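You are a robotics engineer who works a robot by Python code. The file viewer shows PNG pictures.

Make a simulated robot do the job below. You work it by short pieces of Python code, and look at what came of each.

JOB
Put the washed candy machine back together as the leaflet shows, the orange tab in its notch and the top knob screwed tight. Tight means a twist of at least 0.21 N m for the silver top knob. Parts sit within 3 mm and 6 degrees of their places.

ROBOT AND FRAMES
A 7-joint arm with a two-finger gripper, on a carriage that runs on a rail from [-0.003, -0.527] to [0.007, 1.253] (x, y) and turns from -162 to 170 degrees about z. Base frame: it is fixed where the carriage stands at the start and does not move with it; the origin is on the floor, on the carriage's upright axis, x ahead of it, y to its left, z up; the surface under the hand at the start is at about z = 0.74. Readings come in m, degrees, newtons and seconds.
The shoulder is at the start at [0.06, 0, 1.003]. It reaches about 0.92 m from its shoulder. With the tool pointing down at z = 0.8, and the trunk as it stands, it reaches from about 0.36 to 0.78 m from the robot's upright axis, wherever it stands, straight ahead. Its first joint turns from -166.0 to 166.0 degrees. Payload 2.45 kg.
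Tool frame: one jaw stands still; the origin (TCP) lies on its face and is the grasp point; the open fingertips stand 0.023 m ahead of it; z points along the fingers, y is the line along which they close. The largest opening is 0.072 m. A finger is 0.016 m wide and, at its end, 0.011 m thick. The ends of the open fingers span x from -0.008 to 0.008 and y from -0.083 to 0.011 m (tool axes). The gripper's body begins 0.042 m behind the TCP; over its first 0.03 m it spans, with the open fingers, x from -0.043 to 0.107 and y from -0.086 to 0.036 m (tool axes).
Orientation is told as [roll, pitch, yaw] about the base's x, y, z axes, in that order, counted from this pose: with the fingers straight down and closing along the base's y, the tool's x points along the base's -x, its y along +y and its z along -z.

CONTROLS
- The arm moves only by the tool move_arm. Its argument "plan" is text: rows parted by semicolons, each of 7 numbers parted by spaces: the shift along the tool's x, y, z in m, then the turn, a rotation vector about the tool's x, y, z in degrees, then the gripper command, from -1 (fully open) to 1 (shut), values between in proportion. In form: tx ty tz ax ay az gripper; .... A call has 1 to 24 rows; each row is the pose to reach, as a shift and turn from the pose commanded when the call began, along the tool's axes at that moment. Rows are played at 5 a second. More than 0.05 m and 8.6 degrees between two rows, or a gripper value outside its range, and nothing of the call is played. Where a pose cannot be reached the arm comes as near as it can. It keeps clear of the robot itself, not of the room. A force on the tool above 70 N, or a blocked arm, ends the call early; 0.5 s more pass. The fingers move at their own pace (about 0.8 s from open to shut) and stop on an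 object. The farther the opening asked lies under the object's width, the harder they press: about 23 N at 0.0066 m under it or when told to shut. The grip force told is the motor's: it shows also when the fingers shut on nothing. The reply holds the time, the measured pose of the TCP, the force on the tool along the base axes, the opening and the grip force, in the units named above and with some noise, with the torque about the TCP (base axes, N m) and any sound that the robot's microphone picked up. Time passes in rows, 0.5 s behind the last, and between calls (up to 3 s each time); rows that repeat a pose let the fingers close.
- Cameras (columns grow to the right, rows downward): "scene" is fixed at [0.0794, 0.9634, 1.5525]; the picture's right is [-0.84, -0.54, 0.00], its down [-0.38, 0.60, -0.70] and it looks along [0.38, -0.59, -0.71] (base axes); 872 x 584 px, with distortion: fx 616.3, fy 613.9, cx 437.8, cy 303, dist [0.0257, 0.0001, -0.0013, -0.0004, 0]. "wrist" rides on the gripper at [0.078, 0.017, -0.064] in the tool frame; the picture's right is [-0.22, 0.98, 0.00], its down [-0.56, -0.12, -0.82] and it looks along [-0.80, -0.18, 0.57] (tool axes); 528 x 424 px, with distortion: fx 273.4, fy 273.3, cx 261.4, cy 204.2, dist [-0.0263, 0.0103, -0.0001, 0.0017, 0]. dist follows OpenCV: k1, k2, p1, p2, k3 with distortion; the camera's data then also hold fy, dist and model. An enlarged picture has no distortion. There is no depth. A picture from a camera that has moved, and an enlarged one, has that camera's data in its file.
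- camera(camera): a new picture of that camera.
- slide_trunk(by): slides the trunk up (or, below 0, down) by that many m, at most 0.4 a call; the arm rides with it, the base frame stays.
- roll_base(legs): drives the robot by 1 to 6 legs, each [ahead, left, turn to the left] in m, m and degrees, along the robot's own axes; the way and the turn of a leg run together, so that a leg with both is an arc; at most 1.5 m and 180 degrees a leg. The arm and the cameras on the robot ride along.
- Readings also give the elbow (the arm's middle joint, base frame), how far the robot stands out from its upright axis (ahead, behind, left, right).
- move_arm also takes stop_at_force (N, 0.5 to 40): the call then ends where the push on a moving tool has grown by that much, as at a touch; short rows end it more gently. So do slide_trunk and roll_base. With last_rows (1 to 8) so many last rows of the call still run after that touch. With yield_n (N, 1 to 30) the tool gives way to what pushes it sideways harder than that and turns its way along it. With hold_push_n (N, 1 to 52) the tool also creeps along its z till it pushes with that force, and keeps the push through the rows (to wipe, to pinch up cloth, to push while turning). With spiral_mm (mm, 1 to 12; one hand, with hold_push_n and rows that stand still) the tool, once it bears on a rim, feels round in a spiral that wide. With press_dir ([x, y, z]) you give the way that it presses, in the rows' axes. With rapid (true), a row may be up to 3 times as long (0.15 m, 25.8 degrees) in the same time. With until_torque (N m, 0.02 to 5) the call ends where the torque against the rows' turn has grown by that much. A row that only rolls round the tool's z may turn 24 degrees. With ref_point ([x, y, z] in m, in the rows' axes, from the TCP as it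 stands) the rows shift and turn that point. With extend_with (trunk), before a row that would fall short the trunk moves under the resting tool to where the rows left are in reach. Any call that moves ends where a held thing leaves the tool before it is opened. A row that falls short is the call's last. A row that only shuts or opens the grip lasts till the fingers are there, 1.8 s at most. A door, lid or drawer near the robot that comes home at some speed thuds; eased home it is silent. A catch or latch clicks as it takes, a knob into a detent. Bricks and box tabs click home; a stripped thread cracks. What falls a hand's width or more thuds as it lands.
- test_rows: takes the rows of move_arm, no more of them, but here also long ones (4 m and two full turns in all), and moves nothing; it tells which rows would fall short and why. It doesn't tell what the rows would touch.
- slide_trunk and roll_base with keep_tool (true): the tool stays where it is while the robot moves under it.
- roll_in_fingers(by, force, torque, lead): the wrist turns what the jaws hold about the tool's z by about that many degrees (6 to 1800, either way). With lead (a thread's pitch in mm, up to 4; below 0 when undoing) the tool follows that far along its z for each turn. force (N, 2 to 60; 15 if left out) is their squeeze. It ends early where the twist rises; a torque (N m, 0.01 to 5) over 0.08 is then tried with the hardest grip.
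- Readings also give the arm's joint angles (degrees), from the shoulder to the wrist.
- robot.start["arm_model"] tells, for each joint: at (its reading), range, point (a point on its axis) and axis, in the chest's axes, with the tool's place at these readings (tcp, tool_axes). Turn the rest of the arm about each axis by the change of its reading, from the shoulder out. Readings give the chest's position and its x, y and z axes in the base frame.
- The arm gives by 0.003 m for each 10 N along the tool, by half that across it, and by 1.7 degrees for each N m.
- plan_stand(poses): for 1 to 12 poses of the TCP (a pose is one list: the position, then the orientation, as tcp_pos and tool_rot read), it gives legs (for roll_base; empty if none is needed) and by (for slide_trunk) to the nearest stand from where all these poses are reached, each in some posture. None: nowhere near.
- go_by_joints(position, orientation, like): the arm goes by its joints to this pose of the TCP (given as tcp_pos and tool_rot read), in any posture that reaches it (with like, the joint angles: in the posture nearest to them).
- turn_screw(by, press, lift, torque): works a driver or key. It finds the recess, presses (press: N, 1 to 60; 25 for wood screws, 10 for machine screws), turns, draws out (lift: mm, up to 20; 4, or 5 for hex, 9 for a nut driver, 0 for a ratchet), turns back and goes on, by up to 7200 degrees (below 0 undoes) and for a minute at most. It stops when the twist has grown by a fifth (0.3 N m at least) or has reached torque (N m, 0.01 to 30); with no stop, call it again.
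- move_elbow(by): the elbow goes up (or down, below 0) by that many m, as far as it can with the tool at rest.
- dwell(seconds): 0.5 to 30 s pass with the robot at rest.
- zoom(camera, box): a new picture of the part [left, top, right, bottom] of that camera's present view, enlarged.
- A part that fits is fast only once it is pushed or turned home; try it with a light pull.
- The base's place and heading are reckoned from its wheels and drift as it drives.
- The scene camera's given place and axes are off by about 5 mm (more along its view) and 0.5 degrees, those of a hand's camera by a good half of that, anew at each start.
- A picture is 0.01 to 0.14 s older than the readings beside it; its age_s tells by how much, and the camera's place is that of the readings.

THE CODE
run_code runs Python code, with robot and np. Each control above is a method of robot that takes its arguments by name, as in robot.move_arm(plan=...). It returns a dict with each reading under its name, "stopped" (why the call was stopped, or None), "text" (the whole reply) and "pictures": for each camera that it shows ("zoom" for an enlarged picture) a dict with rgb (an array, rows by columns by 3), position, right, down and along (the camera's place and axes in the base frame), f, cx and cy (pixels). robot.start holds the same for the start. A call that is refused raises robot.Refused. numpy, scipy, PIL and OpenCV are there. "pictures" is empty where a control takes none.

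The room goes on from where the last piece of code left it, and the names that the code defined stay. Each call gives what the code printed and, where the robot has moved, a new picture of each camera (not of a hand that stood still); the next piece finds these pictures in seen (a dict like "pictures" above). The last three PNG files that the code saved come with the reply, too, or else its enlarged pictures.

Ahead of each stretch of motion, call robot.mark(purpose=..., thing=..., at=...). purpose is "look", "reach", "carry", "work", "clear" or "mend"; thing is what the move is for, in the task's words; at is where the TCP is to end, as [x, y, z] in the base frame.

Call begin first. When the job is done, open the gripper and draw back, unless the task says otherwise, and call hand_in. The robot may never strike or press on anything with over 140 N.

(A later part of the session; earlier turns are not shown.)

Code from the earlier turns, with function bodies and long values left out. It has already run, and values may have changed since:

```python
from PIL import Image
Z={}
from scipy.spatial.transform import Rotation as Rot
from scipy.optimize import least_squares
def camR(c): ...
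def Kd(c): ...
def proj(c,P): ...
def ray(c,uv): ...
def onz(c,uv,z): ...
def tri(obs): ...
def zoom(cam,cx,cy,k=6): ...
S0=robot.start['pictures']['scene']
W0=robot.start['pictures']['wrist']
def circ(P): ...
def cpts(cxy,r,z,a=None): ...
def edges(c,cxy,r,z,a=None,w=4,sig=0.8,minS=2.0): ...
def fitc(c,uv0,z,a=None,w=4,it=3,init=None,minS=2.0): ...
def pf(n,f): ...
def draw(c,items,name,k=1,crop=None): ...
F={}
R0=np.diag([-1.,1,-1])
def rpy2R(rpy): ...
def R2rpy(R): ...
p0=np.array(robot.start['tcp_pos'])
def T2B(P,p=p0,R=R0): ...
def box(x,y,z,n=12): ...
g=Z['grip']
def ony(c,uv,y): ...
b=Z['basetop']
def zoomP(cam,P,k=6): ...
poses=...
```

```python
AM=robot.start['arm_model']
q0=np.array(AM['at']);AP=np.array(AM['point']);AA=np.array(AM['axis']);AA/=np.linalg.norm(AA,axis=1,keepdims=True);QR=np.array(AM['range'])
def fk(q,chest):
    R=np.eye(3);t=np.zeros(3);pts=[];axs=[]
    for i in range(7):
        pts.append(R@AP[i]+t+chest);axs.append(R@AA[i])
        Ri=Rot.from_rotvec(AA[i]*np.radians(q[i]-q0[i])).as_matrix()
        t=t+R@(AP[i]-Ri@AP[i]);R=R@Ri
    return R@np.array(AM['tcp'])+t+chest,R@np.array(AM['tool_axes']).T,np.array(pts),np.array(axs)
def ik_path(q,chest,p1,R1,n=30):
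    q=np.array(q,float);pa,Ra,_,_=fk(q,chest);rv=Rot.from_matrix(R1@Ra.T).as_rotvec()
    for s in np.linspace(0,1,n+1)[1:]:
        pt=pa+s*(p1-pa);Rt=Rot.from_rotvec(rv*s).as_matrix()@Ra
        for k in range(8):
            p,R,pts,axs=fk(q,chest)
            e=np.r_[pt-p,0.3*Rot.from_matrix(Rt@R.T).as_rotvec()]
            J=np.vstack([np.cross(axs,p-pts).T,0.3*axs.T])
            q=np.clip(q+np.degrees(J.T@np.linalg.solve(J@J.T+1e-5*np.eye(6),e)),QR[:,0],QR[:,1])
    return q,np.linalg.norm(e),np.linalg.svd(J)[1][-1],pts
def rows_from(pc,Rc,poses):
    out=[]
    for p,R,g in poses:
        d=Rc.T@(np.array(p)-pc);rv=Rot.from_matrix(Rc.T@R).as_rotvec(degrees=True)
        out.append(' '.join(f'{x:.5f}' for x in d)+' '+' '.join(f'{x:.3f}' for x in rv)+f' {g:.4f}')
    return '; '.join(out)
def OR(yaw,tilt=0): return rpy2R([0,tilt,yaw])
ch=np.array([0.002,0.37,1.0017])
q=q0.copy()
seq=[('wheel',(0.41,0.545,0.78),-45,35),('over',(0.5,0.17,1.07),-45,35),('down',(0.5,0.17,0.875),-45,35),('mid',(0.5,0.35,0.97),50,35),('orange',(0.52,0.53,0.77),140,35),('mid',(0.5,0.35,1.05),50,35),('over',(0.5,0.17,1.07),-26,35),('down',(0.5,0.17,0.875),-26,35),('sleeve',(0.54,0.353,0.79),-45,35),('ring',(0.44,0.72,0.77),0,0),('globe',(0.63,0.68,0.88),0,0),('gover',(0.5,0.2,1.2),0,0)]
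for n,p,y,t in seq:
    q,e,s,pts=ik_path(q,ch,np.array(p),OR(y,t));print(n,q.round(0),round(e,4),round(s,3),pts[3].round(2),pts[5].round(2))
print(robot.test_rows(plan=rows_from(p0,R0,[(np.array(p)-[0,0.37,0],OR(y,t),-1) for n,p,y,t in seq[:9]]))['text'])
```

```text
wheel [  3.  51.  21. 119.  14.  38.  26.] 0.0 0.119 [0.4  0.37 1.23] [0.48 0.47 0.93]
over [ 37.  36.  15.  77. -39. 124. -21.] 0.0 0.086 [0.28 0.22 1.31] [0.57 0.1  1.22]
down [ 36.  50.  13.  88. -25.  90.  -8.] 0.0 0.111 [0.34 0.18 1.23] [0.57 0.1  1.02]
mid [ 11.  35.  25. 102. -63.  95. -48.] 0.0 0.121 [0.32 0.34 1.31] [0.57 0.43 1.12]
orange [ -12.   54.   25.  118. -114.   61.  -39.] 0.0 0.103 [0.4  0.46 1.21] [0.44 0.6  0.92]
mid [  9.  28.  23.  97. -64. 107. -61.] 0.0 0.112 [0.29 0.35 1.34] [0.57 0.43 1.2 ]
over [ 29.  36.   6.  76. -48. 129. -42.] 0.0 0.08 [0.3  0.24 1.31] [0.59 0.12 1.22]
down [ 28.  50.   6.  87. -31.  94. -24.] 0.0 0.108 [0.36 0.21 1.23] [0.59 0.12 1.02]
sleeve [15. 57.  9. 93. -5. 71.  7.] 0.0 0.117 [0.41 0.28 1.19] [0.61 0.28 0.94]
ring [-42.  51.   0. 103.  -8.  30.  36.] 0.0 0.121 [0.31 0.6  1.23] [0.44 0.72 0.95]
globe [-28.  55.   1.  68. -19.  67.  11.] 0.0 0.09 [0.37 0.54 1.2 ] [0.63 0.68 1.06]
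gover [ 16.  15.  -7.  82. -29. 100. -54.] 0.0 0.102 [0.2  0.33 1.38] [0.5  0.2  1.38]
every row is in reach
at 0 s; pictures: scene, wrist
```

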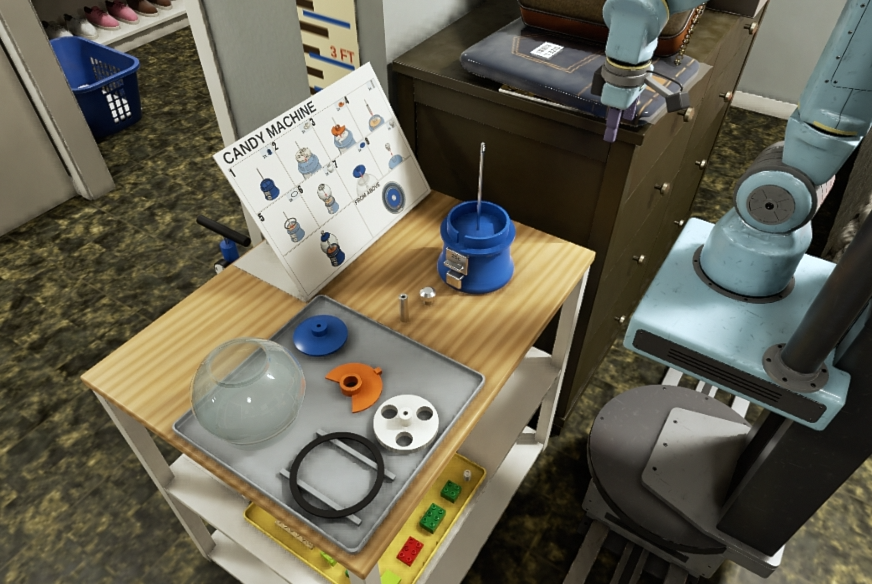

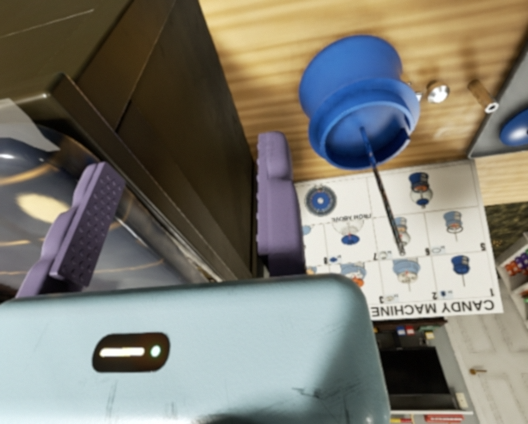

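```python
def segd(P,a,b):
    t=np.clip((P-a)@(b-a)/((b-a)@(b-a)),0,1);return np.linalg.norm(P-a-t*(b-a))
RT=np.array([0.501,0.166,1.017])
for y2,y1 in [(60,-134),(60,226),(75,-119),(50,216)]:
    q=q0.copy();print('---',y2,y1)
    seq=[('wheel',(0.405,0.555,0.783),y2,30),('over',(0.495,0.176,1.07),y2,30),('down',(0.495,0.176,0.877),y2,30),('mid',(0.5,0.35,0.95),(y1+y2)/2,30),('orange',(0.53,0.515,0.772),y1,30),('mid',(0.5,0.35,1.0),(y1+y2)/2,30),('over',(0.49,0.18,1.07),y2,30),('down',(0.49,0.18,0.877),y2,30),('sleeve',(0.54,0.36,0.79),y2,30),('ring',(0.44,0.72,0.77),0,0)]
    for n,p,y,t in seq:
        q,e,s,pts=ik_path(q,ch,np.array(p),OR(y,t));print(n,q.round(0),round(e,4),round(s,3),'rod-forearm',round(segd(RT,pts[4],pts[5]),3))
    print(robot.test_rows(plan=rows_from(p0,R0,[(np.array(p)-[0,0.37,0],OR(y,t),-1) for n,p,y,t in seq[:9]]))['text'])
```

```text
--- 60 -134
wheel [-20.  51.  19. 113. -51.  62. -11.] 0.0 0.122 rod-forearm 0.414
over [ 19.  23.   8.  98. -58.  86. -83.] 0.0 0.119 rod-forearm 0.232
down [ 18.  40.   7. 108. -60.  60. -55.] 0.0 0.115 rod-forearm 0.099
mid [ 11.  35.   4. 101. -12.  84.  -1.] 0.0 0.125 rod-forearm 0.173
orange [-11.  48.  -0. 124. 127.  27.   5.] 0.0 0.071 rod-forearm 0.285
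mid [ 17.  31.  13.  98. -18.  92.   1.] 0.0 0.121 rod-forearm 0.204
over [ 28.  23.  21.  99. -64.  89. -80.] 0.0 0.118 rod-forearm 0.232
down [ 27.  41.  18. 110. -69.  65. -50.] 0.0 0.118 rod-forearm 0.1
sleeve [  7.  55.  22. 100. -68.  71. -34.] 0.0 0.117 rod-forearm 0.232
ring [-26.  54.  24. 103. -49.  37.  66.] 0.0 0.097 rod-forearm 0.467
every row is in reach
--- 60 226
wheel [-20.  51.  19. 113. -51.  62. -11.] 0.0 0.122 rod-forearm 0.414
over [ 19.  23.   8.  98. -58.  86. -83.] 0.0 0.119 rod-forearm 0.232
down [ 18.  40.   7. 108. -60.  60. -55.] 0.0 0.115 rod-forearm 0.099
mid [  9.  21.  17. 131. -85.  31. -74.] 0.0 0.055 rod-forearm 0.266
orange [  15.   54.   33.  124. -164.   19.  -71.] 0.0005 0.096 rod-forearm 0.218
mid [ 11.  15.  19. 127. -68.  34. -94.] 0.0 0.064 rod-forearm 0.286
over [ 16.  22.   4.  99. -56.  85. -83.] 0.0 0.12 rod-forearm 0.232
down [ 16.  39.   3. 110. -57.  58. -55.] 0.0 0.114 rod-forearm 0.1
sleeve [ -2.  53.   8. 100. -55.  63. -39.] 0.0 0.115 rod-forearm 0.258
ring [-37.  51.   8. 103. -22.  31.  47.] 0.0 0.113 rod-forearm 0.506
every row is in reach
--- 75 -119
wheel [-22.  50.  19. 115. -59.  60. -16.] 0.0 0.119 rod-forearm 0.429
over [ 19.  20.   8. 103. -58.  76. -90.] 0.0 0.122 rod-forearm 0.233
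down [ 17.  38.   5. 113. -65.  51. -58.] 0.0 0.102 rod-forearm 0.101
mid [  9.  36.   4.  99. -19.  88. -12.] 0.0 0.122 rod-forearm 0.194
orange [ -2.  49.   9. 120. 107.  22.   9.] 0.0 0.046 rod-forearm 0.258
mid [ 13.  32.  11.  96. -25.  97. -12.] 0.0 0.118 rod-forearm 0.222
over [ 27.  20.  18. 104. -62.  78. -87.] 0.0 0.122 rod-forearm 0.234
down [ 23.  38.  14. 115. -73.  55. -54.] 0.0 0.106 rod-forearm 0.104
sleeve [  4.  53.  18. 105. -72.  63. -38.] 0.0 0.113 rod-forearm 0.249
ring [-28.  53.  21. 103. -45.  35.  64.] 0.0 0.099 rod-forearm 0.474
every row is in reach
--- 50 216
wheel [-18.  52.  19. 111. -46.  62.  -8.] 0.0 0.124 rod-forearm 0.403
over [ 19.  25.   7.  95. -58.  93. -79.] 0.0 0.116 rod-forearm 0.231
down [ 19.  41.   7. 105. -57.  65. -52.] 0.0 0.119 rod-forearm 0.096
mid [  9.  22.  19. 128. -81.  38. -72.] 0.0 0.07 rod-forearm 0.274
orange [  11.   53.   31.  125. -164.   25.  -62.] 0.0011 0.095 rod-forearm 0.239
mid [  8.  16.  17. 125. -68.  41. -88.] 0.0 0.079 rod-forearm 0.294
over [ 15.  24.   1.  96. -55.  91. -80.] 0.0 0.117 rod-forearm 0.231
down [ 15.  41.   2. 107. -52.  62. -54.] 0.0 0.118 rod-forearm 0.098
sleeve [ -2.  54.   7.  97. -49.  66. -38.] 0.0 0.116 rod-forearm 0.253
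ring [-39.  51.   6. 103. -18.  30.  44.] 0.0 0.116 rod-forearm 0.511
every row is in reach
at 0 s; pictures: scene, wrist
```

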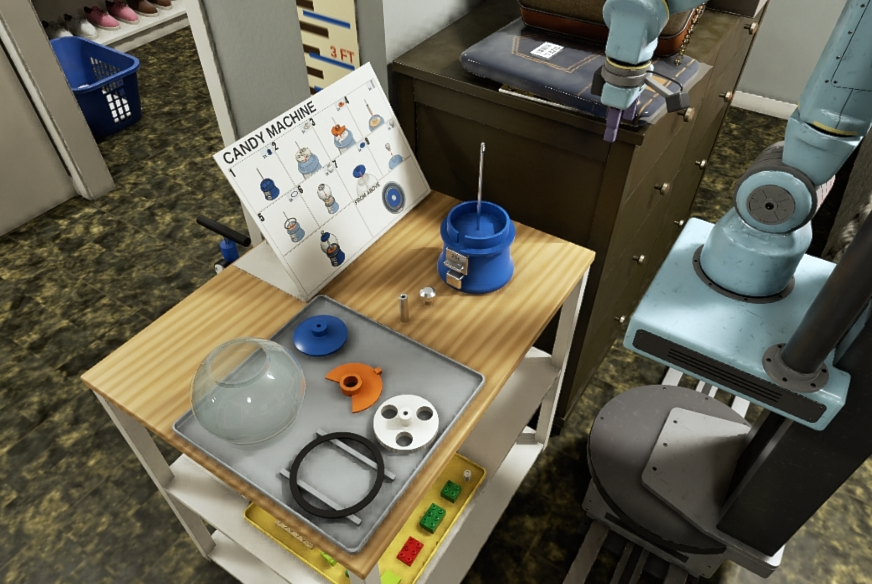

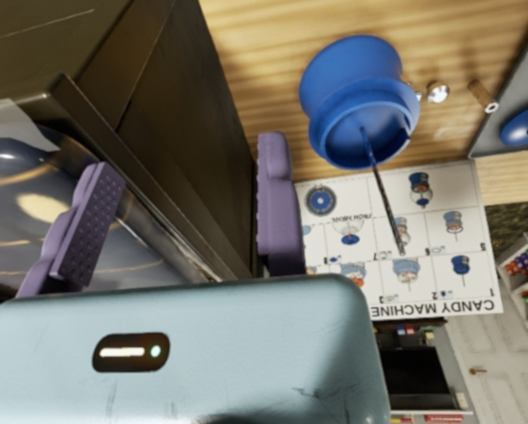

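```python
robot.mark(purpose='reach',thing='white wheel',at=[0.396,0.548,0.783])
r=robot.roll_base(legs=[[0.002,0.37,0]])
print(r['text'])
LOG=[('start',robot.start),('roll',r)]
```

```text
time: 2.6
tcp_pos: [0.324, 0.4256, 1.0625]
tool_rot: [0.0, 0.0, -0.8]
wrist_force: [-0.1, 0.0, -0.4]
wrist_torque: [0.01, -0.01, 0.01]
width: 0.0722
gripper_force: 0.1
joint angles: [5.6, -7.2, 18.5, 134.3, -13.7, 61.6, -5.6]
elbow: [0.0463, 0.3748, 1.4096]
trunk travel left (down, up): [-0.486, 0.104]
robot x, y, heading: [0.0018, 0.3602, -0.7]
stands out: [0.377, 0.228, 1.103, 1.099]
chest position: [0.0009, 0.3626, 1.0043]
chest axes: [[0.9999, -0.0127, 0.0], [0.0127, 0.9999, -0.0001], [0.0, 0.0001, 1.0]]
at 3 s; pictures: scene, wrist
```

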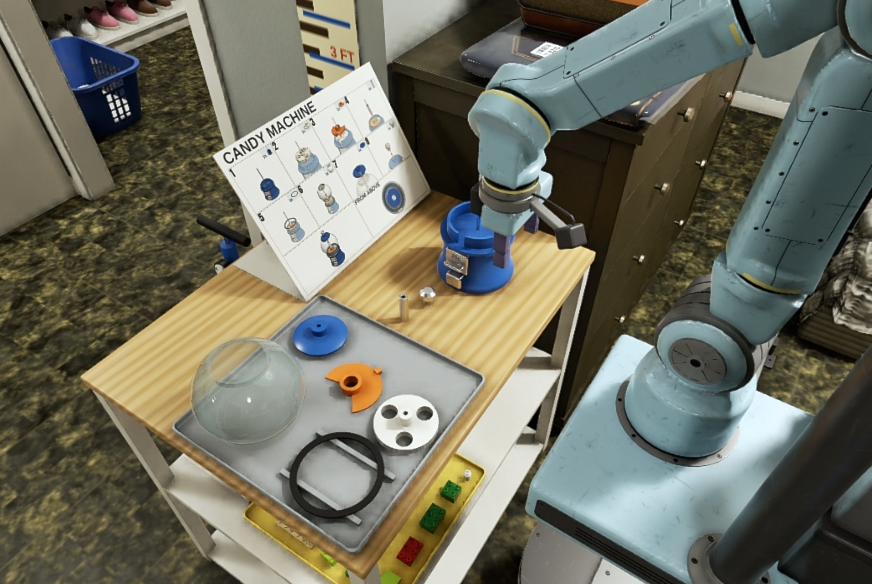

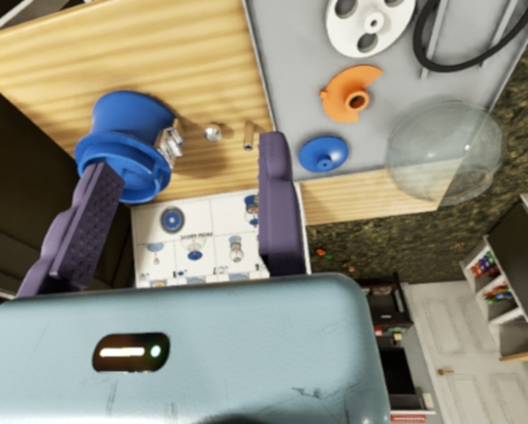

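```python
W1=seen['wrist'];S1=seen['scene']
print({a:b for a,b in W1.items() if a!='rgb'});print({a:b for a,b in S1.items() if a!='rgb'})
def zw(c,P,k=6):
    u=proj(c,P)[0];return zoom('wrist',u[0],u[1],k)
Z['g1']=zoom('scene',520,220,5)
Z['w1_wheel']=zw(W1,[0.405,0.542,0.77],4.5)
Z['w1_orange']=zw(W1,[0.52,0.525,0.755],6)
Z['w1_lid']=zw(W1,[0.635,0.47,0.765],6)
Z['w1_sleeve']=zw(W1,[0.535,0.325,0.775],6)
Z['w1_base']=zw(W1,[0.5,0.18,0.83],3.5)
Z['w1_globe']=zw(W1,[0.63,0.64,0.8],3.5)
Z['w1_ring']=zw(W1,[0.47,0.665,0.755],4)
def tile(keys,name,nc=2):
    ims=[Z[k]['rgb'] if isinstance(k,str) else k for k in keys]
    while len(ims)%nc: ims.append(np.zeros_like(ims[0]))
    Image.fromarray(np.vstack([np.hstack(ims[i:i+nc]) for i in range(0,len(ims),nc)])).save(name)
tile(['w1_wheel','w1_orange','w1_lid','w1_sleeve'],'t1.png');tile(['w1_base','w1_globe','w1_ring'],'t2.png');tile(['g1'],'t3.png',1)
```

```text
{'position': array([0.2465, 0.4434, 1.1266]), 'right': array([0.2305, 0.9731, 0.0001]), 'down': array([ 0.5581, -0.1323,  0.8192]), 'along': array([ 0.7971, -0.1888, -0.5736]), 'f': 273.4, 'cx': 261.4, 'cy': 204.2, 'fy': 273.3, 'dist': array([-0.0263,  0.0103, -0.0001,  0.0017,  0.    ]), 'model': 'radial', 'age_s': 0.121}
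{'position': array([0.0794, 0.9634, 1.5525]), 'right': array([-0.8431, -0.5378,  0.    ]), 'down': array([-0.3827,  0.6001, -0.7025]), 'along': array([ 0.3777, -0.5922, -0.7117]), 'f': 616.3, 'cx': 437.8, 'cy': 303.0, 'fy': 613.9, 'dist': array([ 0.0257,  0.0001, -0.0013, -0.0004,  0.    ]), 'model': 'radial', 'age_s': 0.104}
at 3 s; pictures: t1.png, t2.png, t3.png
```

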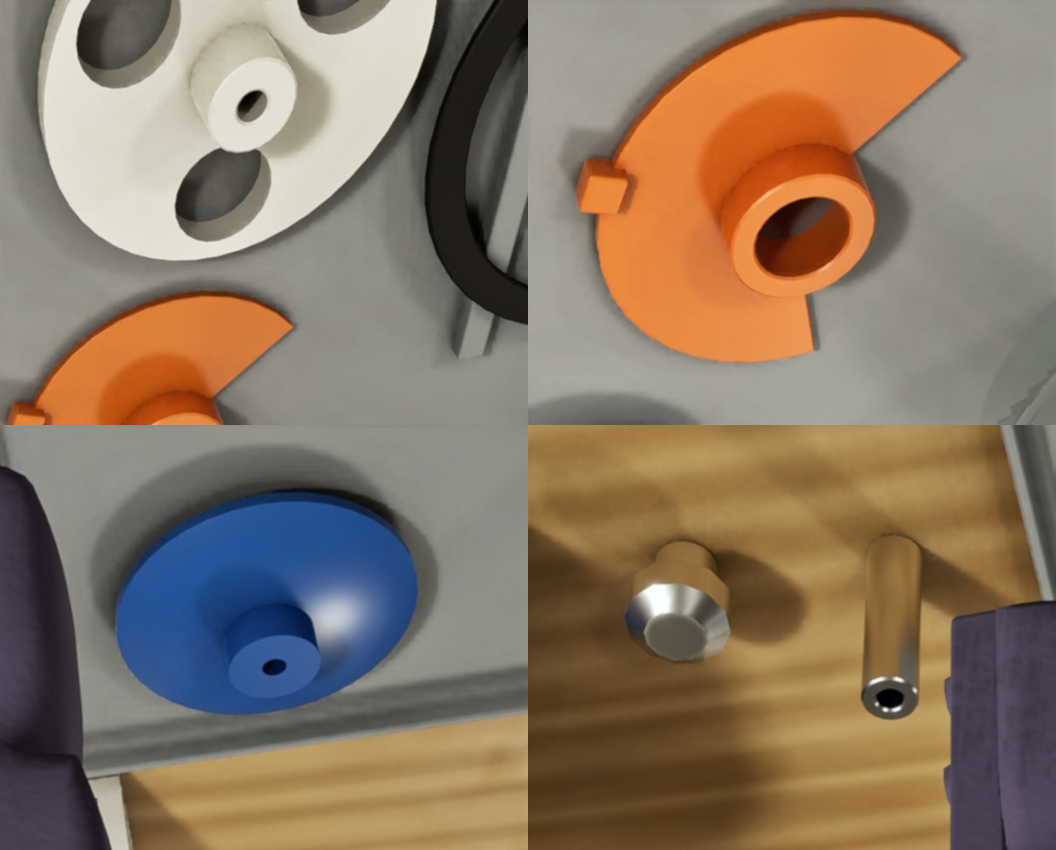

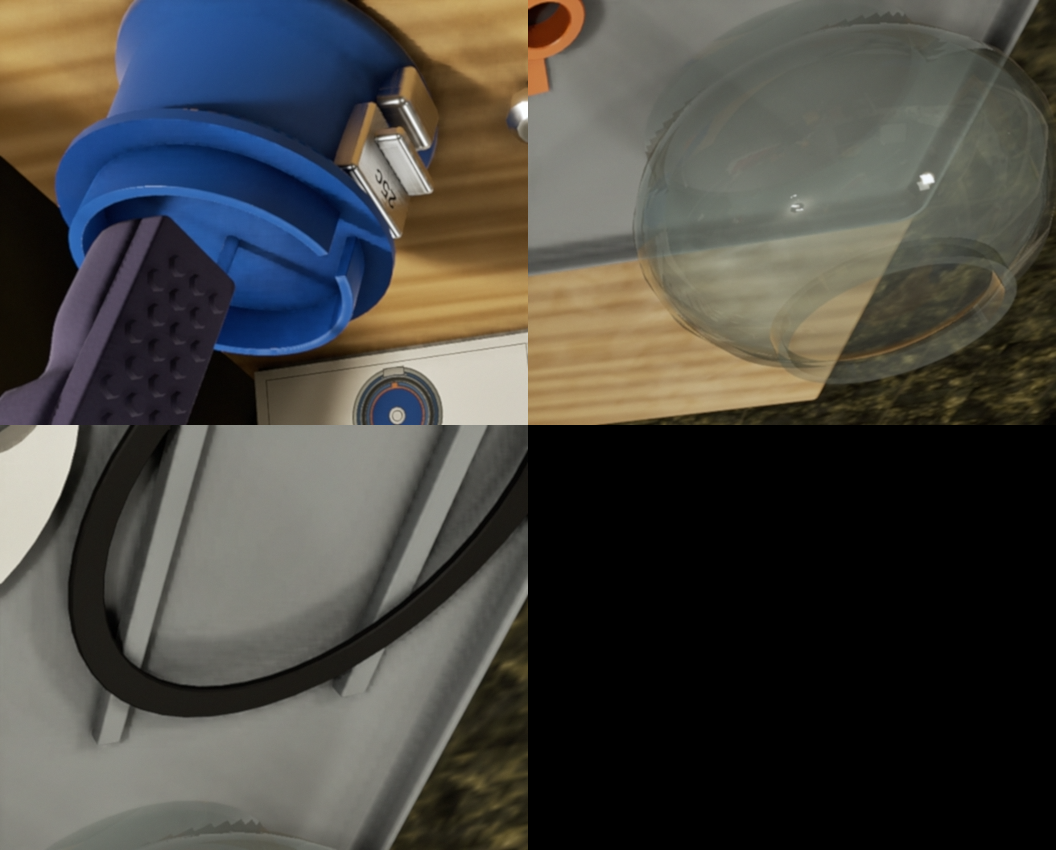

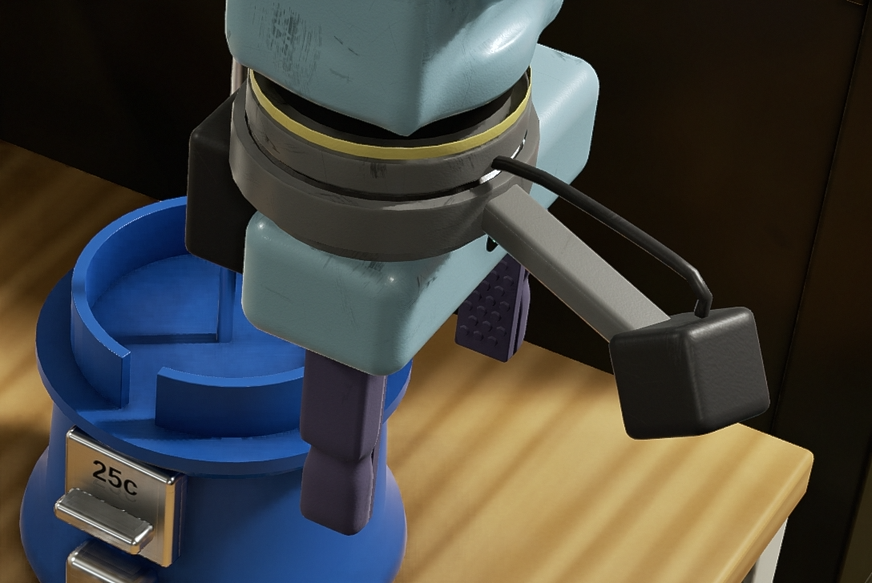

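```python
OBS=[]  # (landmark, view id, cam, uv, sigma px)
def addp(n,view,c,uv,s=1.5): OBS.append((n,view,c,np.array(uv,float),s))
def addc(n,view,c,uv0,z,s=0.6,**k):
    f=fitc(c,uv0,z,**k);pf(n+'/'+view,f);addp(n,view,c,proj(c,[*f['c'],z])[0],s);return f
for n,k,zk in [('wheel','wheel_hole','wheel'),('orange','or_hole','orange'),('lid','lid_hole','lid'),('collar','col_in','basetop')]:
    addp(n,'S',Z[zk],proj(Z[zk],[*F[k]['c'],F[k]['z']])[0],0.6)
addp('sleeve','S',Z['knob'],(336,269.5),1);addc('knob','S',Z['knob'],[(454,233),(483,213),(511,233),(483,253)],0.7656,w=3)
addp('oc1','S',Z['orange'],(258.5,245));addp('oc2','S',Z['orange'],(420,453));addp('tab','S',Z['orange'],(571,202))
addp('n1','S',Z['basetop'],(313,321));addp('n2','S',Z['basetop'],(354,342));addp('rod','S',Z['rod'],(447.3,71.5),1)
addp('bar1','S',Z['ring'],(343,61),2);addp('bar2','S',Z['ring'],(161,260),2)
addp('sleeve','w0',Z['w0_sleeve'],(383.5,238.5),1);addc('knob','w0',Z['w0_sleeve'],[(150,207),(185,176),(203,187),(168,218)],0.7656,w=3)
addp('rod','w0',Z['w0_rodtop'],(295.5,326.5),1)
addc('collar','w0',Z['w0_base'],[(126,265),(320,118),(426,195),(230,333)],0.862)
addp('n1','w0',Z['w0_base'],(426,238));addp('n2','w0',Z['w0_base'],(439,205))
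addc('wheel','w1',Z['w1_wheel'],[(236,110),(255,90),(267,101),(248,122)],0.78)
addc('orange','w1',Z['w1_orange'],[(226,248),(285,197),(323,223),(265,277)],0.763)
addc('lid','w1',Z['w1_lid'],[(262,243),(275,234),(287,241),(274,250)],0.773)
addp('sleeve','w1',Z['w1_sleeve'],(362,273.5),1);addc('knob','w1',Z['w1_sleeve'],[(116,210),(148,189),(179,209),(147,232)],0.7656,w=3)
addp('oc1','w1',Z['w1_orange'],(287,350));addp('oc2','w1',Z['w1_orange'],(435,59));addp('tab','w1',Z['w1_orange'],(75,193))
addp('bar1','w1',Z['w1_ring'],(109,317),2);addp('bar2','w1',Z['w1_ring'],(353,269),2)
def corr(c,x):
    R=camR(c);d=dict(c);d['position']=c['position']+R.T@x[:3]
    R2=Rot.from_rotvec(x[3:6]).as_matrix().T@R
    d['right'],d['down'],d['along']=R2;return d
def odo(c,o):
    Rz=Rot.from_euler('z',o[2]).as_matrix();d=dict(c);d['position']=Rz@c['position']+[o[0],o[1],0]
    for k in('right','down','along'):d[k]=Rz@c[k]
    return d
CAL=dict(S=np.zeros(6),W=np.zeros(6),O=np.zeros(3),V={});LM={}
def cc(c,view='w',cal=None):
    cal=cal or CAL
    if view=='S':return corr(c,cal['S'])
    d=corr(c,cal['W']+cal['V'].get(view,0))
    return odo(d,cal['O']) if view=='w0' else d
EXTRA=[]
def BA(sv=0.0003,sr=0.04,verbose=True):
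    names=sorted({o[0] for o in OBS if len({p[1] for p in OBS if p[0]==o[0]})>1});views=sorted({o[1] for o in OBS if o[1]!='S'})
    obs=[o for o in OBS if o[0] in names]
    L0=[tri([(cc(o[2],o[1]),o[3]) for o in obs if o[0]==n])[0] for n in names]
    def un(x):
        cal=dict(S=x[:6],W=x[6:12],O=x[12:15],V={v:x[15+6*i:21+6*i] for i,v in enumerate(views)})
        return cal,dict(zip(names,x[15+6*len(views):].reshape(-1,3)))
    pri=np.r_[[.006,.006,.009],np.radians([.6]*3),[.003,.003,.004],np.radians([.35]*3),[.002,.006,np.radians(.4)],np.tile(np.r_[[sv]*3,np.radians([sr]*3)],len(views))]
    def res(x):
        cal,L=un(x)
        return np.r_[np.concatenate([(proj(cc(c,v,cal),L[n])[0]-uv)/s for n,v,c,uv,s in obs]),x[:len(pri)]/pri,np.concatenate([np.zeros(0)]+[e(cal,L) for e in EXTRA])]
    s=least_squares(res,np.r_[np.zeros(len(pri)),np.ravel(L0)],x_scale=0.001,loss='soft_l1',f_scale=2.5)
    cal,L=un(s.x);CAL.update(cal);LM.update(L)
    sd=np.sqrt(np.diag(np.linalg.inv(s.jac.T@s.jac)));sc,sL=un(sd)
    print('S',cal['S'][:3]*1e3,np.degrees(cal['S'][3:]),'\nW',cal['W'][:3]*1e3,np.degrees(cal['W'][3:]),'+-',sc['W'][:3]*1e3,'\nO',cal['O'],'cost',s.cost,len(obs))
    if verbose:
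        for v in views:print(v,(cal['V'][v][:3]*1e3).round(2),np.degrees(cal['V'][v][3:]).round(3))
        for n in names:print(f'{n:8s}',L[n],'+-',(sL[n]*1e3).round(1),[(o[1],(s.fun[2*i:2*i+2]*o[4]).round(1).tolist()) for i,o in enumerate(obs) if o[0]==n and np.abs(s.fun[2*i:2*i+2]).max()>1.3])
BA()
```

```text
knob/S         c=[0.5303 0.2906] d=17.58mm z=0.7656 rms=0.10 n=114
knob/w0        c=[0.5339 0.2934] d=17.96mm z=0.7656 rms=0.10 n=106
collar/w0      c=[0.5035 0.1647] d=103.54mm z=0.8620 rms=0.10 n=113
wheel/w1       c=[0.4068 0.537 ] d=7.26mm z=0.7800 rms=0.03 n=120
orange/w1      c=[0.5221 0.5267] d=23.13mm z=0.7630 rms=0.11 n=117
lid/w1         c=[0.6401 0.4721] d=7.24mm z=0.7730 rms=0.03 n=120
knob/w1        c=[0.5346 0.2888] d=17.64mm z=0.7656 rms=0.15 n=100
S [-1.7307 -0.678  -1.2983] [ 0.1374  0.0853 -0.1707] 
W [-0.2982 -0.358  -0.2206] [-0.0459  0.0782  0.1046] +- [2.9038 2.8366 3.7116] 
O [ 0.0002  0.0016 -0.0001] cost 2.0682953769977614 30
w0 [ 0.    0.01 -0.  ] [-0.002  0.001  0.001]
w1 [-0.01 -0.01  0.  ] [ 0.001  0.    -0.   ]
bar1     [0.5128 0.622  0.7527] +- [5.2 3.8 5.9] []
bar2     [0.5133 0.7015 0.7526] +- [5.3 4.1 5.9] []
collar   [0.5013 0.1659 0.8647] +- [5.2 5.1 5.1] []
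knob     [0.5293 0.2922 0.7721] +- [5.5 4.4 5.8] []
lid      [0.6336 0.4722 0.7793] +- [6.1 3.8 5.9] []
n1       [0.5126 0.2208 0.8645] +- [5.2 4.7 5. ] []
n2       [0.4977 0.2221 0.8641] +- [5.1 4.7 5. ] []
oc1      [0.5711 0.5359 0.7493] +- [5.7 3.7 6. ] []
oc2      [0.4913 0.5658 0.7488] +- [5.1 3.5 5.9] []
orange   [0.5231 0.5275 0.762 ] +- [5.2 3.5 5.8] []
rod      [0.5016 0.1656 1.0203] +- [5.  5.  3.9] []
sleeve   [0.5407 0.3525 0.8002] +- [5.5 4.1 5.6] []
tab      [0.5049 0.4796 0.7532] +- [5.2 3.5 5.9] []
wheel    [0.4082 0.5384 0.7772] +- [4.5 3.3 5.5] []
at 3 s; pictures: none, as the robot has not moved
```

```python
from scipy.interpolate import CubicSpline, PchipInterpolator
al=np.radians(12.57);el=np.radians(35)
_r=np.array([-np.sin(al),np.cos(al),0]);_a=np.array([-np.cos(al)*np.cos(el),-np.sin(al)*np.cos(el),np.sin(el)])
RCT=np.array([_r,np.cross(_a,_r),_a]);PCT=np.array([0.07808,0.01741,-0.064])
def tcp_of(c):
    R=camR(c).T@RCT;return c['position']-R@PCT,R
def now():
    global WC
    WC=robot.camera(camera='wrist')['pictures']['wrist'];return tcp_of(WC)
def G(w): return float(np.clip(1-2*w/0.072,-1,1))
GC=[-1.0]
def tcp_for(P,R,rel): return np.array(P)-R@np.array(rel)
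def path(wps,v=0.04,w=7.5,start=None,ease=True,yaw0=None):
    """wps: list of (pos,[roll,pitch,yaw],g); smooth curve from the present pose"""
    p,R=start or now();e=R2rpy(R)
    if yaw0 is not None:e[2]+=360*np.round((yaw0-e[2])/360)
    X=np.array([np.r_[p,e,GC[0]]]+[np.r_[a,b,g] for a,b,g in wps])
    def cost(X):
        Rs=Rot.from_euler('xyz',X[:,3:6],degrees=True)
        return np.maximum(np.linalg.norm(np.diff(X[:,:3],axis=0),axis=1)/v,np.degrees((Rs[1:]*Rs[:-1].inv()).magnitude())/w)+1e-9
    t=np.r_[0,np.cumsum(np.maximum(cost(X),np.abs(np.diff(X[:,5]))/w)**0.8)];f=PchipInterpolator(t,X)
    tt=np.linspace(0,t[-1],600);s=np.r_[0,np.cumsum(cost(f(tt)))]
    n=1
    while True:
        i=np.arange(n);st=np.minimum(1,np.minimum(i+0.7,n-1-i+0.7)/2.0) if ease else np.ones(n)
        if st.sum()>=s[-1]:break
        n+=1
    Y=f(np.interp(np.cumsum(st)/st.sum()*s[-1],s,tt))
    return (p,R),[(y[:3],rpy2R(y[3:6]),float(np.clip(y[6],-1,1))) for y in Y]
def show(r):
    print(r['text'].split('joint angles')[0].replace('\n',' | '),'q',r.get('joint angles'),'stopped:',r['stopped'])
    ex=[l for l in r['text'].split('\n') if l.split(':')[0] not in robot.start]
    if ex:print('  >>',ex)
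def play(st,poses,**k):
    for i in range(0,len(poses),24):
        part=poses[i:i+24]
        r=robot.move_arm(plan=rows_from(*st,part),**k);LOG.append(('move',r));GC[0]=part[-1][2];show(r)
        if r['stopped']:break
        st=part[-1][:2]
    p,R=now();print('  at',p,R2rpy(R).round(2),'err mm',((p-poses[-1][0])*1e3).round(1),'rows',len(poses))
    return r
def go(wps,v=0.04,w=7.5,tail=(),yaw0=None,ease=True,**k):
    st,poses=path(wps,v,w,yaw0=yaw0,ease=ease)
    poses+=[(poses[-1][0],poses[-1][1],g) for g in tail]
    return play(st,poses,**k)
E60=[0,30,60];R60=rpy2R(E60)
pg=tcp_for(LM['wheel']+[0,0,-0.0065],R60,[0,-0.0105-0.005,0.011])
robot.mark(purpose='reach',thing='white wheel',at=pg.tolist())
r=go([(pg+[0,0,0.075],E60,G(0.036))])
```

```text
time: 5.3 | tcp_pos: [0.3955, 0.5555, 0.8536] | tool_rot: [0.2, 29.9, 60.1] | wrist_force: [-0.1, 0.7, 0.2] | wrist_torque: [0.02, -0.01, -0.04] | width: 0.0375 | gripper_force: 0.0 |  q [-20.6, 42.3, 21.3, 114.0, -47.5, 69.4, -17.6] stopped: None
  >> ["joints allow a turn about the tool's z of: [350.0, -170.0]"]
  at [0.3953 0.5542 0.8542] [ 0.04 30.04 60.11] err mm [-2.3  3.3 -1. ] rows 11
at 5 s; pictures: scene, wrist
```

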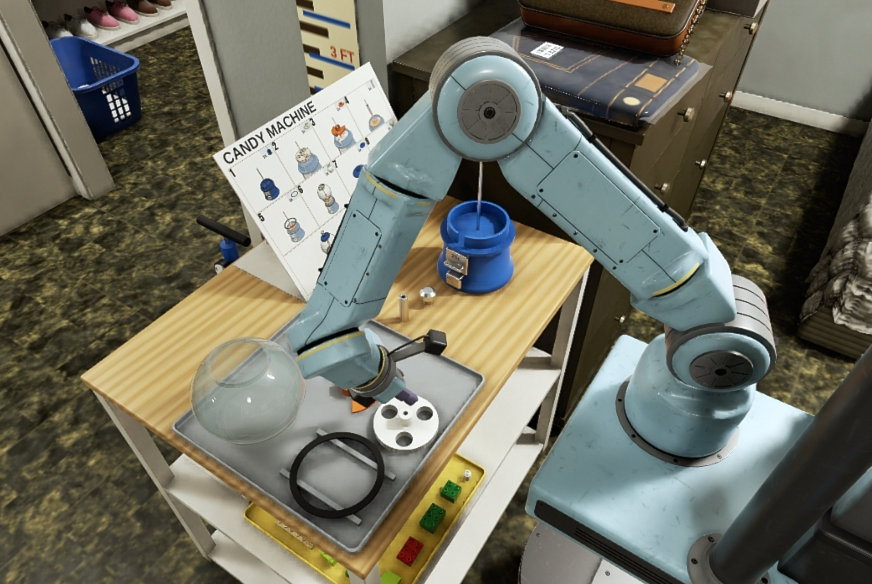

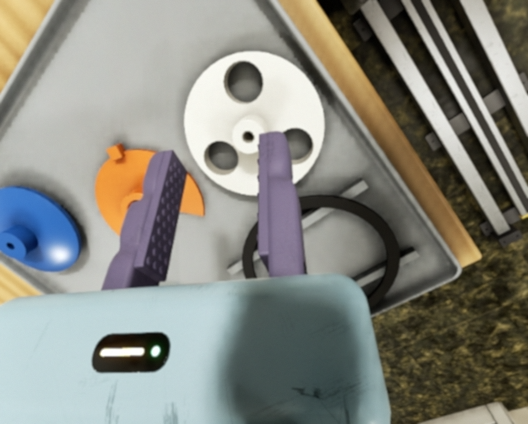

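```python
print(r['text'])
def zw(P,k=6):
    u=proj(cc(WC),P)[0];return zoom('wrist',u[0],u[1],k)
def zs(P,k=6):
    u=proj(cc(S0,'S'),P)[0];return zoom('scene',u[0],u[1],k)
RAD=dict(wheel=0.00365,orange=0.0116,lid=0.00365,collar=0.0516,knob=0.0088)
def autoc(n,view,c,w=10,s=0.6,**k):
    d=cc(c,view);f=fitc(d,None,LM[n][2],init=(LM[n][:2],RAD[n]),w=w,it=4,**k);pf(n+'/'+view,f)
    addp(n,view,c,proj(d,[*f['c'],LM[n][2]])[0],s);return f
p2,R2=now()
Z['w2_wheel']=zw(LM['wheel'],6);Z['w2_wheelb']=zw(LM['wheel']-[0,0,0.02],2.6);Z['w2_orange']=zw([0.51,0.525,0.75],4);Z['w2_lid']=zw(LM['lid'],6);Z['w2_ring']=zw([0.44,0.65,0.755],2.5)
Z['g2']=zs(p2,6)
tile(['w2_wheel','w2_wheelb','w2_orange','w2_lid','w2_ring'],'t1.png');tile(['g2'],'t3.png',1)
```

```text
time: 5.3
tcp_pos: [0.3955, 0.5555, 0.8536]
tool_rot: [0.2, 29.9, 60.1]
wrist_force: [-0.1, 0.7, 0.2]
wrist_torque: [0.02, -0.01, -0.04]
width: 0.0375
gripper_force: 0.0
joint angles: [-20.6, 42.3, 21.3, 114.0, -47.5, 69.4, -17.6]
elbow: [0.3385, 0.4761, 1.278]
joints allow a turn about the tool's z of: [350.0, -170.0]
trunk travel left (down, up): [-0.486, 0.104]
robot x, y, heading: [0.0023, 0.3612, -0.8]
stands out: [0.493, 0.228, 1.102, 1.099]
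chest position: [0.0009, 0.3631, 1.0043]
chest axes: [[0.9999, -0.0127, -0.0001], [0.0127, 0.9999, 0.0], [0.0001, 0.0, 1.0]]
at 5 s; pictures: t1.png, t3.png
```

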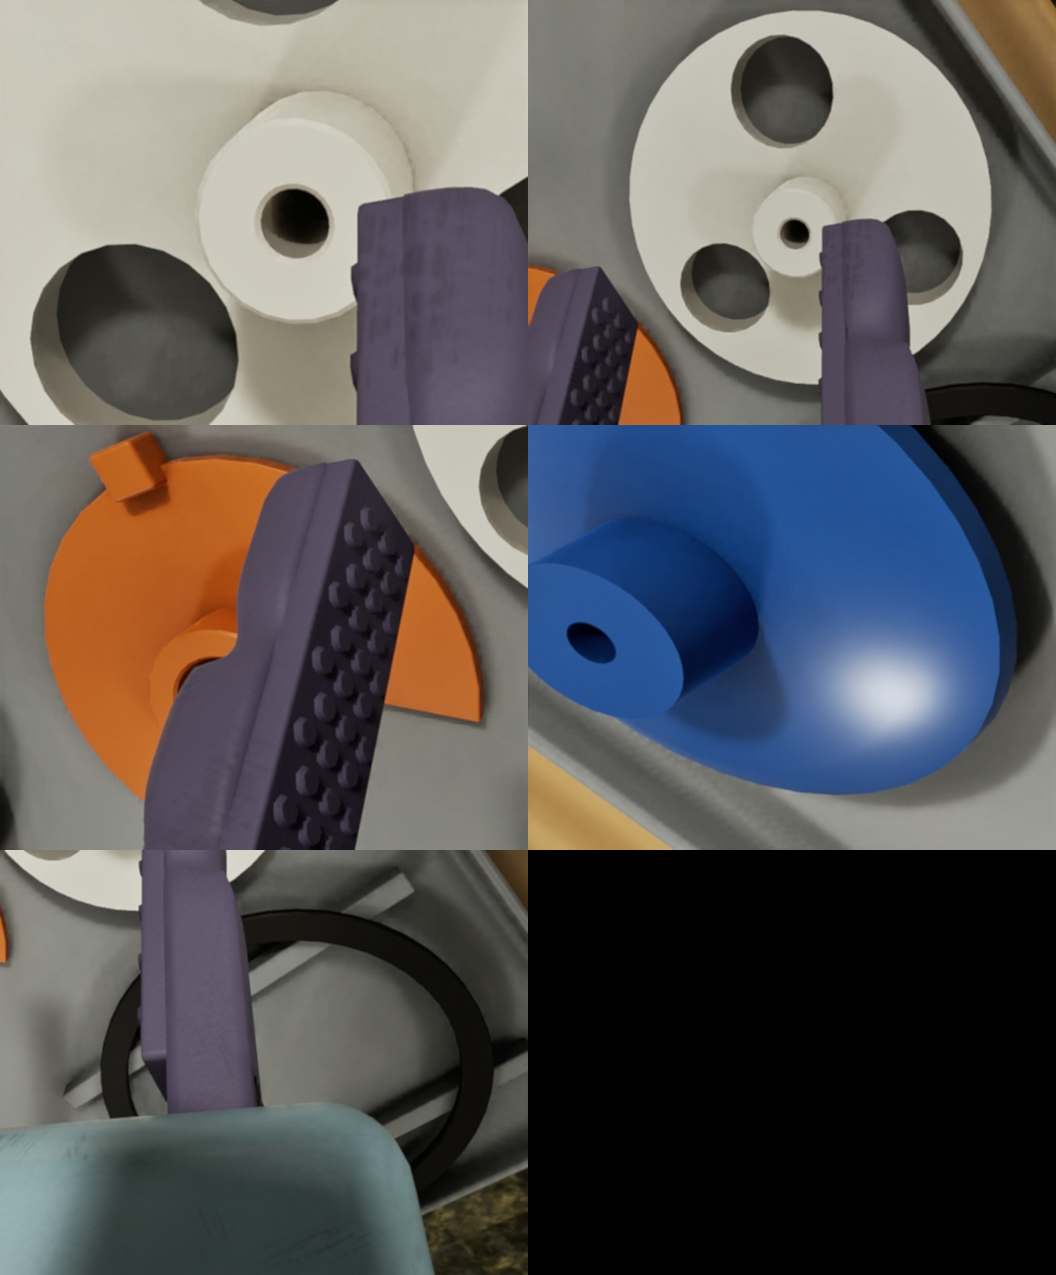

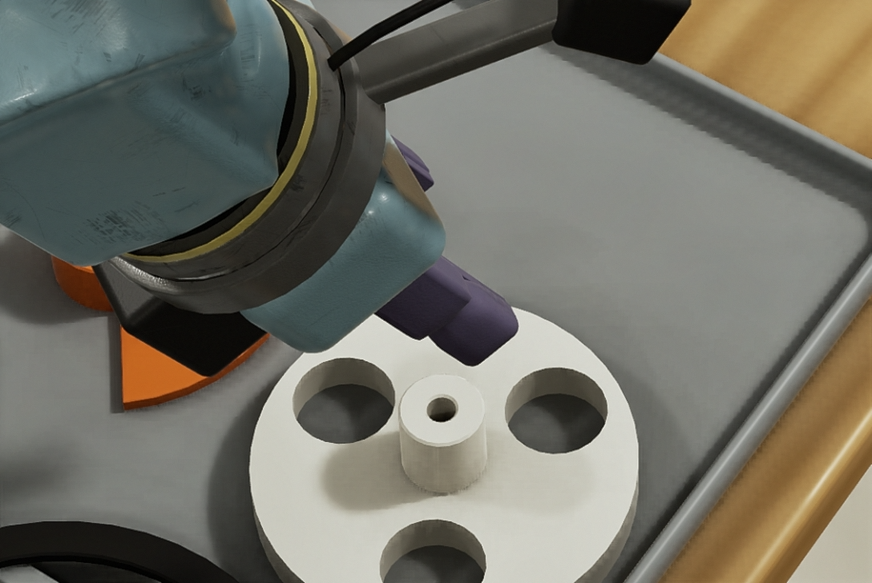

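```python
def addc2(n,view,c,uv0,z,s=0.6,**k):
    d=cc(c,view);f=fitc(d,uv0,z,**k);pf(n+'/'+view,f);addp(n,view,c,proj(d,[*f['c'],z])[0],s);return f
addc2('wheel','w2',Z['w2_wheel'],[(255,221),(295,183),(334,221),(295,259)],0.777,w=3)
addc2('lid','w2',Z['w2_lid'],[(39,633),(55,622),(88,652),(73,663)][0:4]-np.array([0,425]),0.779)
addp('oc2','w2',Z['w2_orange'],(479,297));addp('tab','w2',Z['w2_orange'],(123,46),2)
addp('bar1','w2',Z['w2_ring'],(70,249),2)
zt=0.754
addc2('wtop','w2',Z['w2_wheelb'],[(102,190),(280,11),(463,200),(250,381)],zt)
addc2('wtop','S',Z['wheel'],[(249,295),(445,129),(633,285),(440,455)],zt)
addc2('wh1','w2',Z['w2_wheelb'],[(203,92),(255,35),(305,90),(255,148)],zt)
addc2('wh1','S',Z['wheel'],[(502,240),(553,197),(603,240),(553,283)],zt)
addc2('wh2','w2',Z['w2_wheel'],[(31,335),(125,244),(238,355),(214,419)],zt)
addc2('wh2','S',Z['wheel'],[(291,232),(343,188),(393,228),(341,272)],zt)
addc2('wh2','w1',Z['w1_wheel'],[(176,207),(210,241),(271,178),(205,156)],zt)
addc2('ring','S',Z['ring'],[(203,305),(470,70),(678,260),(420,499)],0.756,s=1)
addc2('ring','w2',Z['w2_ring'],[(101,210),(300,60),(494,215)],0.756,s=1.5)
BA()
def finger_overlay(c,p,R,name,k=1.5,crop=None):
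    draw(c,[T2B(box((-.008,.008),(0,.011),(-.042,.023),30),p,R),T2B(box((-.019,.019),(-.086,.036),(-.072,-.042),30),p,R)],name,k=k,crop=crop)
finger_overlay(cc(Z['g2'],'S'),p2,R2,'o1.png',k=3,crop=(250,150,550,400))
finger_overlay(cc(Z['w2_wheelb']),p2,R2,'o2.png',k=2)
finger_overlay(cc(Z['g1'],'S'),*tcp_of(W1),'o3.png',k=2.5,crop=(220,250,560,560))
```

```text
wheel/w2       c=[0.4064 0.541 ] d=7.71mm z=0.7770 rms=0.14 n=120
lid/w2         c=[0.629  0.4768] d=7.23mm z=0.7790 rms=0.01 n=120
wtop/w2        c=[0.407  0.5413] d=99.52mm z=0.7540 rms=0.04 n=109
wtop/S         c=[0.4092 0.5371] d=99.71mm z=0.7540 rms=0.08 n=120
wh1/w2         c=[0.391  0.5138] d=26.42mm z=0.7540 rms=0.06 n=119
wh1/S          c=[0.393  0.5097] d=26.60mm z=0.7540 rms=0.05 n=120
wh2/w2         c=[0.4388 0.5412] d=26.55mm z=0.7540 rms=0.04 n=91
wh2/S          c=[0.441  0.5368] d=26.61mm z=0.7540 rms=0.04 n=120
wh2/w1         c=[0.441  0.5386] d=26.60mm z=0.7540 rms=0.05 n=107
ring/S         c=[0.4415 0.6626] d=134.98mm z=0.7560 rms=0.13 n=94
ring/w2        c=[0.4387 0.6627] d=132.88mm z=0.7560 rms=0.21 n=62
S [  2.5685  -5.2246 -10.0049] [-0.2182 -0.1292 -0.3105] 
W [-2.178  -2.1278 -1.1914] [-0.0026  0.2086  0.1572] +- [1.6628 2.0173 2.8446] 
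O [ 0.0002 -0.0034  0.0004] cost 7.366072185831274 44
w0 [-0.01 -0.01  0.02] [-0.    -0.001 -0.004]
w1 [-0.01 -0.06  0.03] [ 0.001  0.016 -0.022]
w2 [-0.    0.05 -0.05] [-0.    -0.012  0.028]
bar1     [0.5132 0.6237 0.747 ] +- [2.3 1.9 3.7] []
bar2     [0.5136 0.7043 0.7477] +- [2.4 2.1 3.7] []
collar   [0.5032 0.1619 0.8596] +- [2.4 2.7 3.4] []
knob     [0.5309 0.2901 0.7663] +- [2.3 2.2 3.6] []
lid      [0.6361 0.4726 0.7739] +- [2.8 2.  3.6] []
n1       [0.5143 0.2175 0.8598] +- [2.4 2.5 3.4] []
n2       [0.4991 0.2188 0.8594] +- [2.3 2.5 3.4] []
oc1      [0.5725 0.5369 0.7439] +- [2.5 1.9 3.7] []
oc2      [0.4915 0.5669 0.7437] +- [2.1 1.7 3.7] []
orange   [0.5238 0.5283 0.757 ] +- [2.2 1.8 3.6] []
ring     [0.441  0.6643 0.7505] +- [1.9 1.9 3.6] []
rod      [0.5036 0.1612 1.0177] +- [2.6 2.8 3.2] []
sleeve   [0.5422 0.3511 0.7951] +- [2.3 2.  3.5] []
tab      [0.5055 0.4799 0.7481] +- [2.2 1.8 3.7] []
wh1      [0.391  0.511  0.7516] +- [1.6 1.6 3.7] []
wh2      [0.4394 0.5388 0.7517] +- [1.9 1.6 3.6] []
wheel    [0.4072 0.5388 0.773 ] +- [1.7 1.6 3.6] []
wtop     [0.4072 0.5389 0.7517] +- [1.7 1.6 3.6] []
at 5 s; pictures: o1.png, o2.png, o3.png
```

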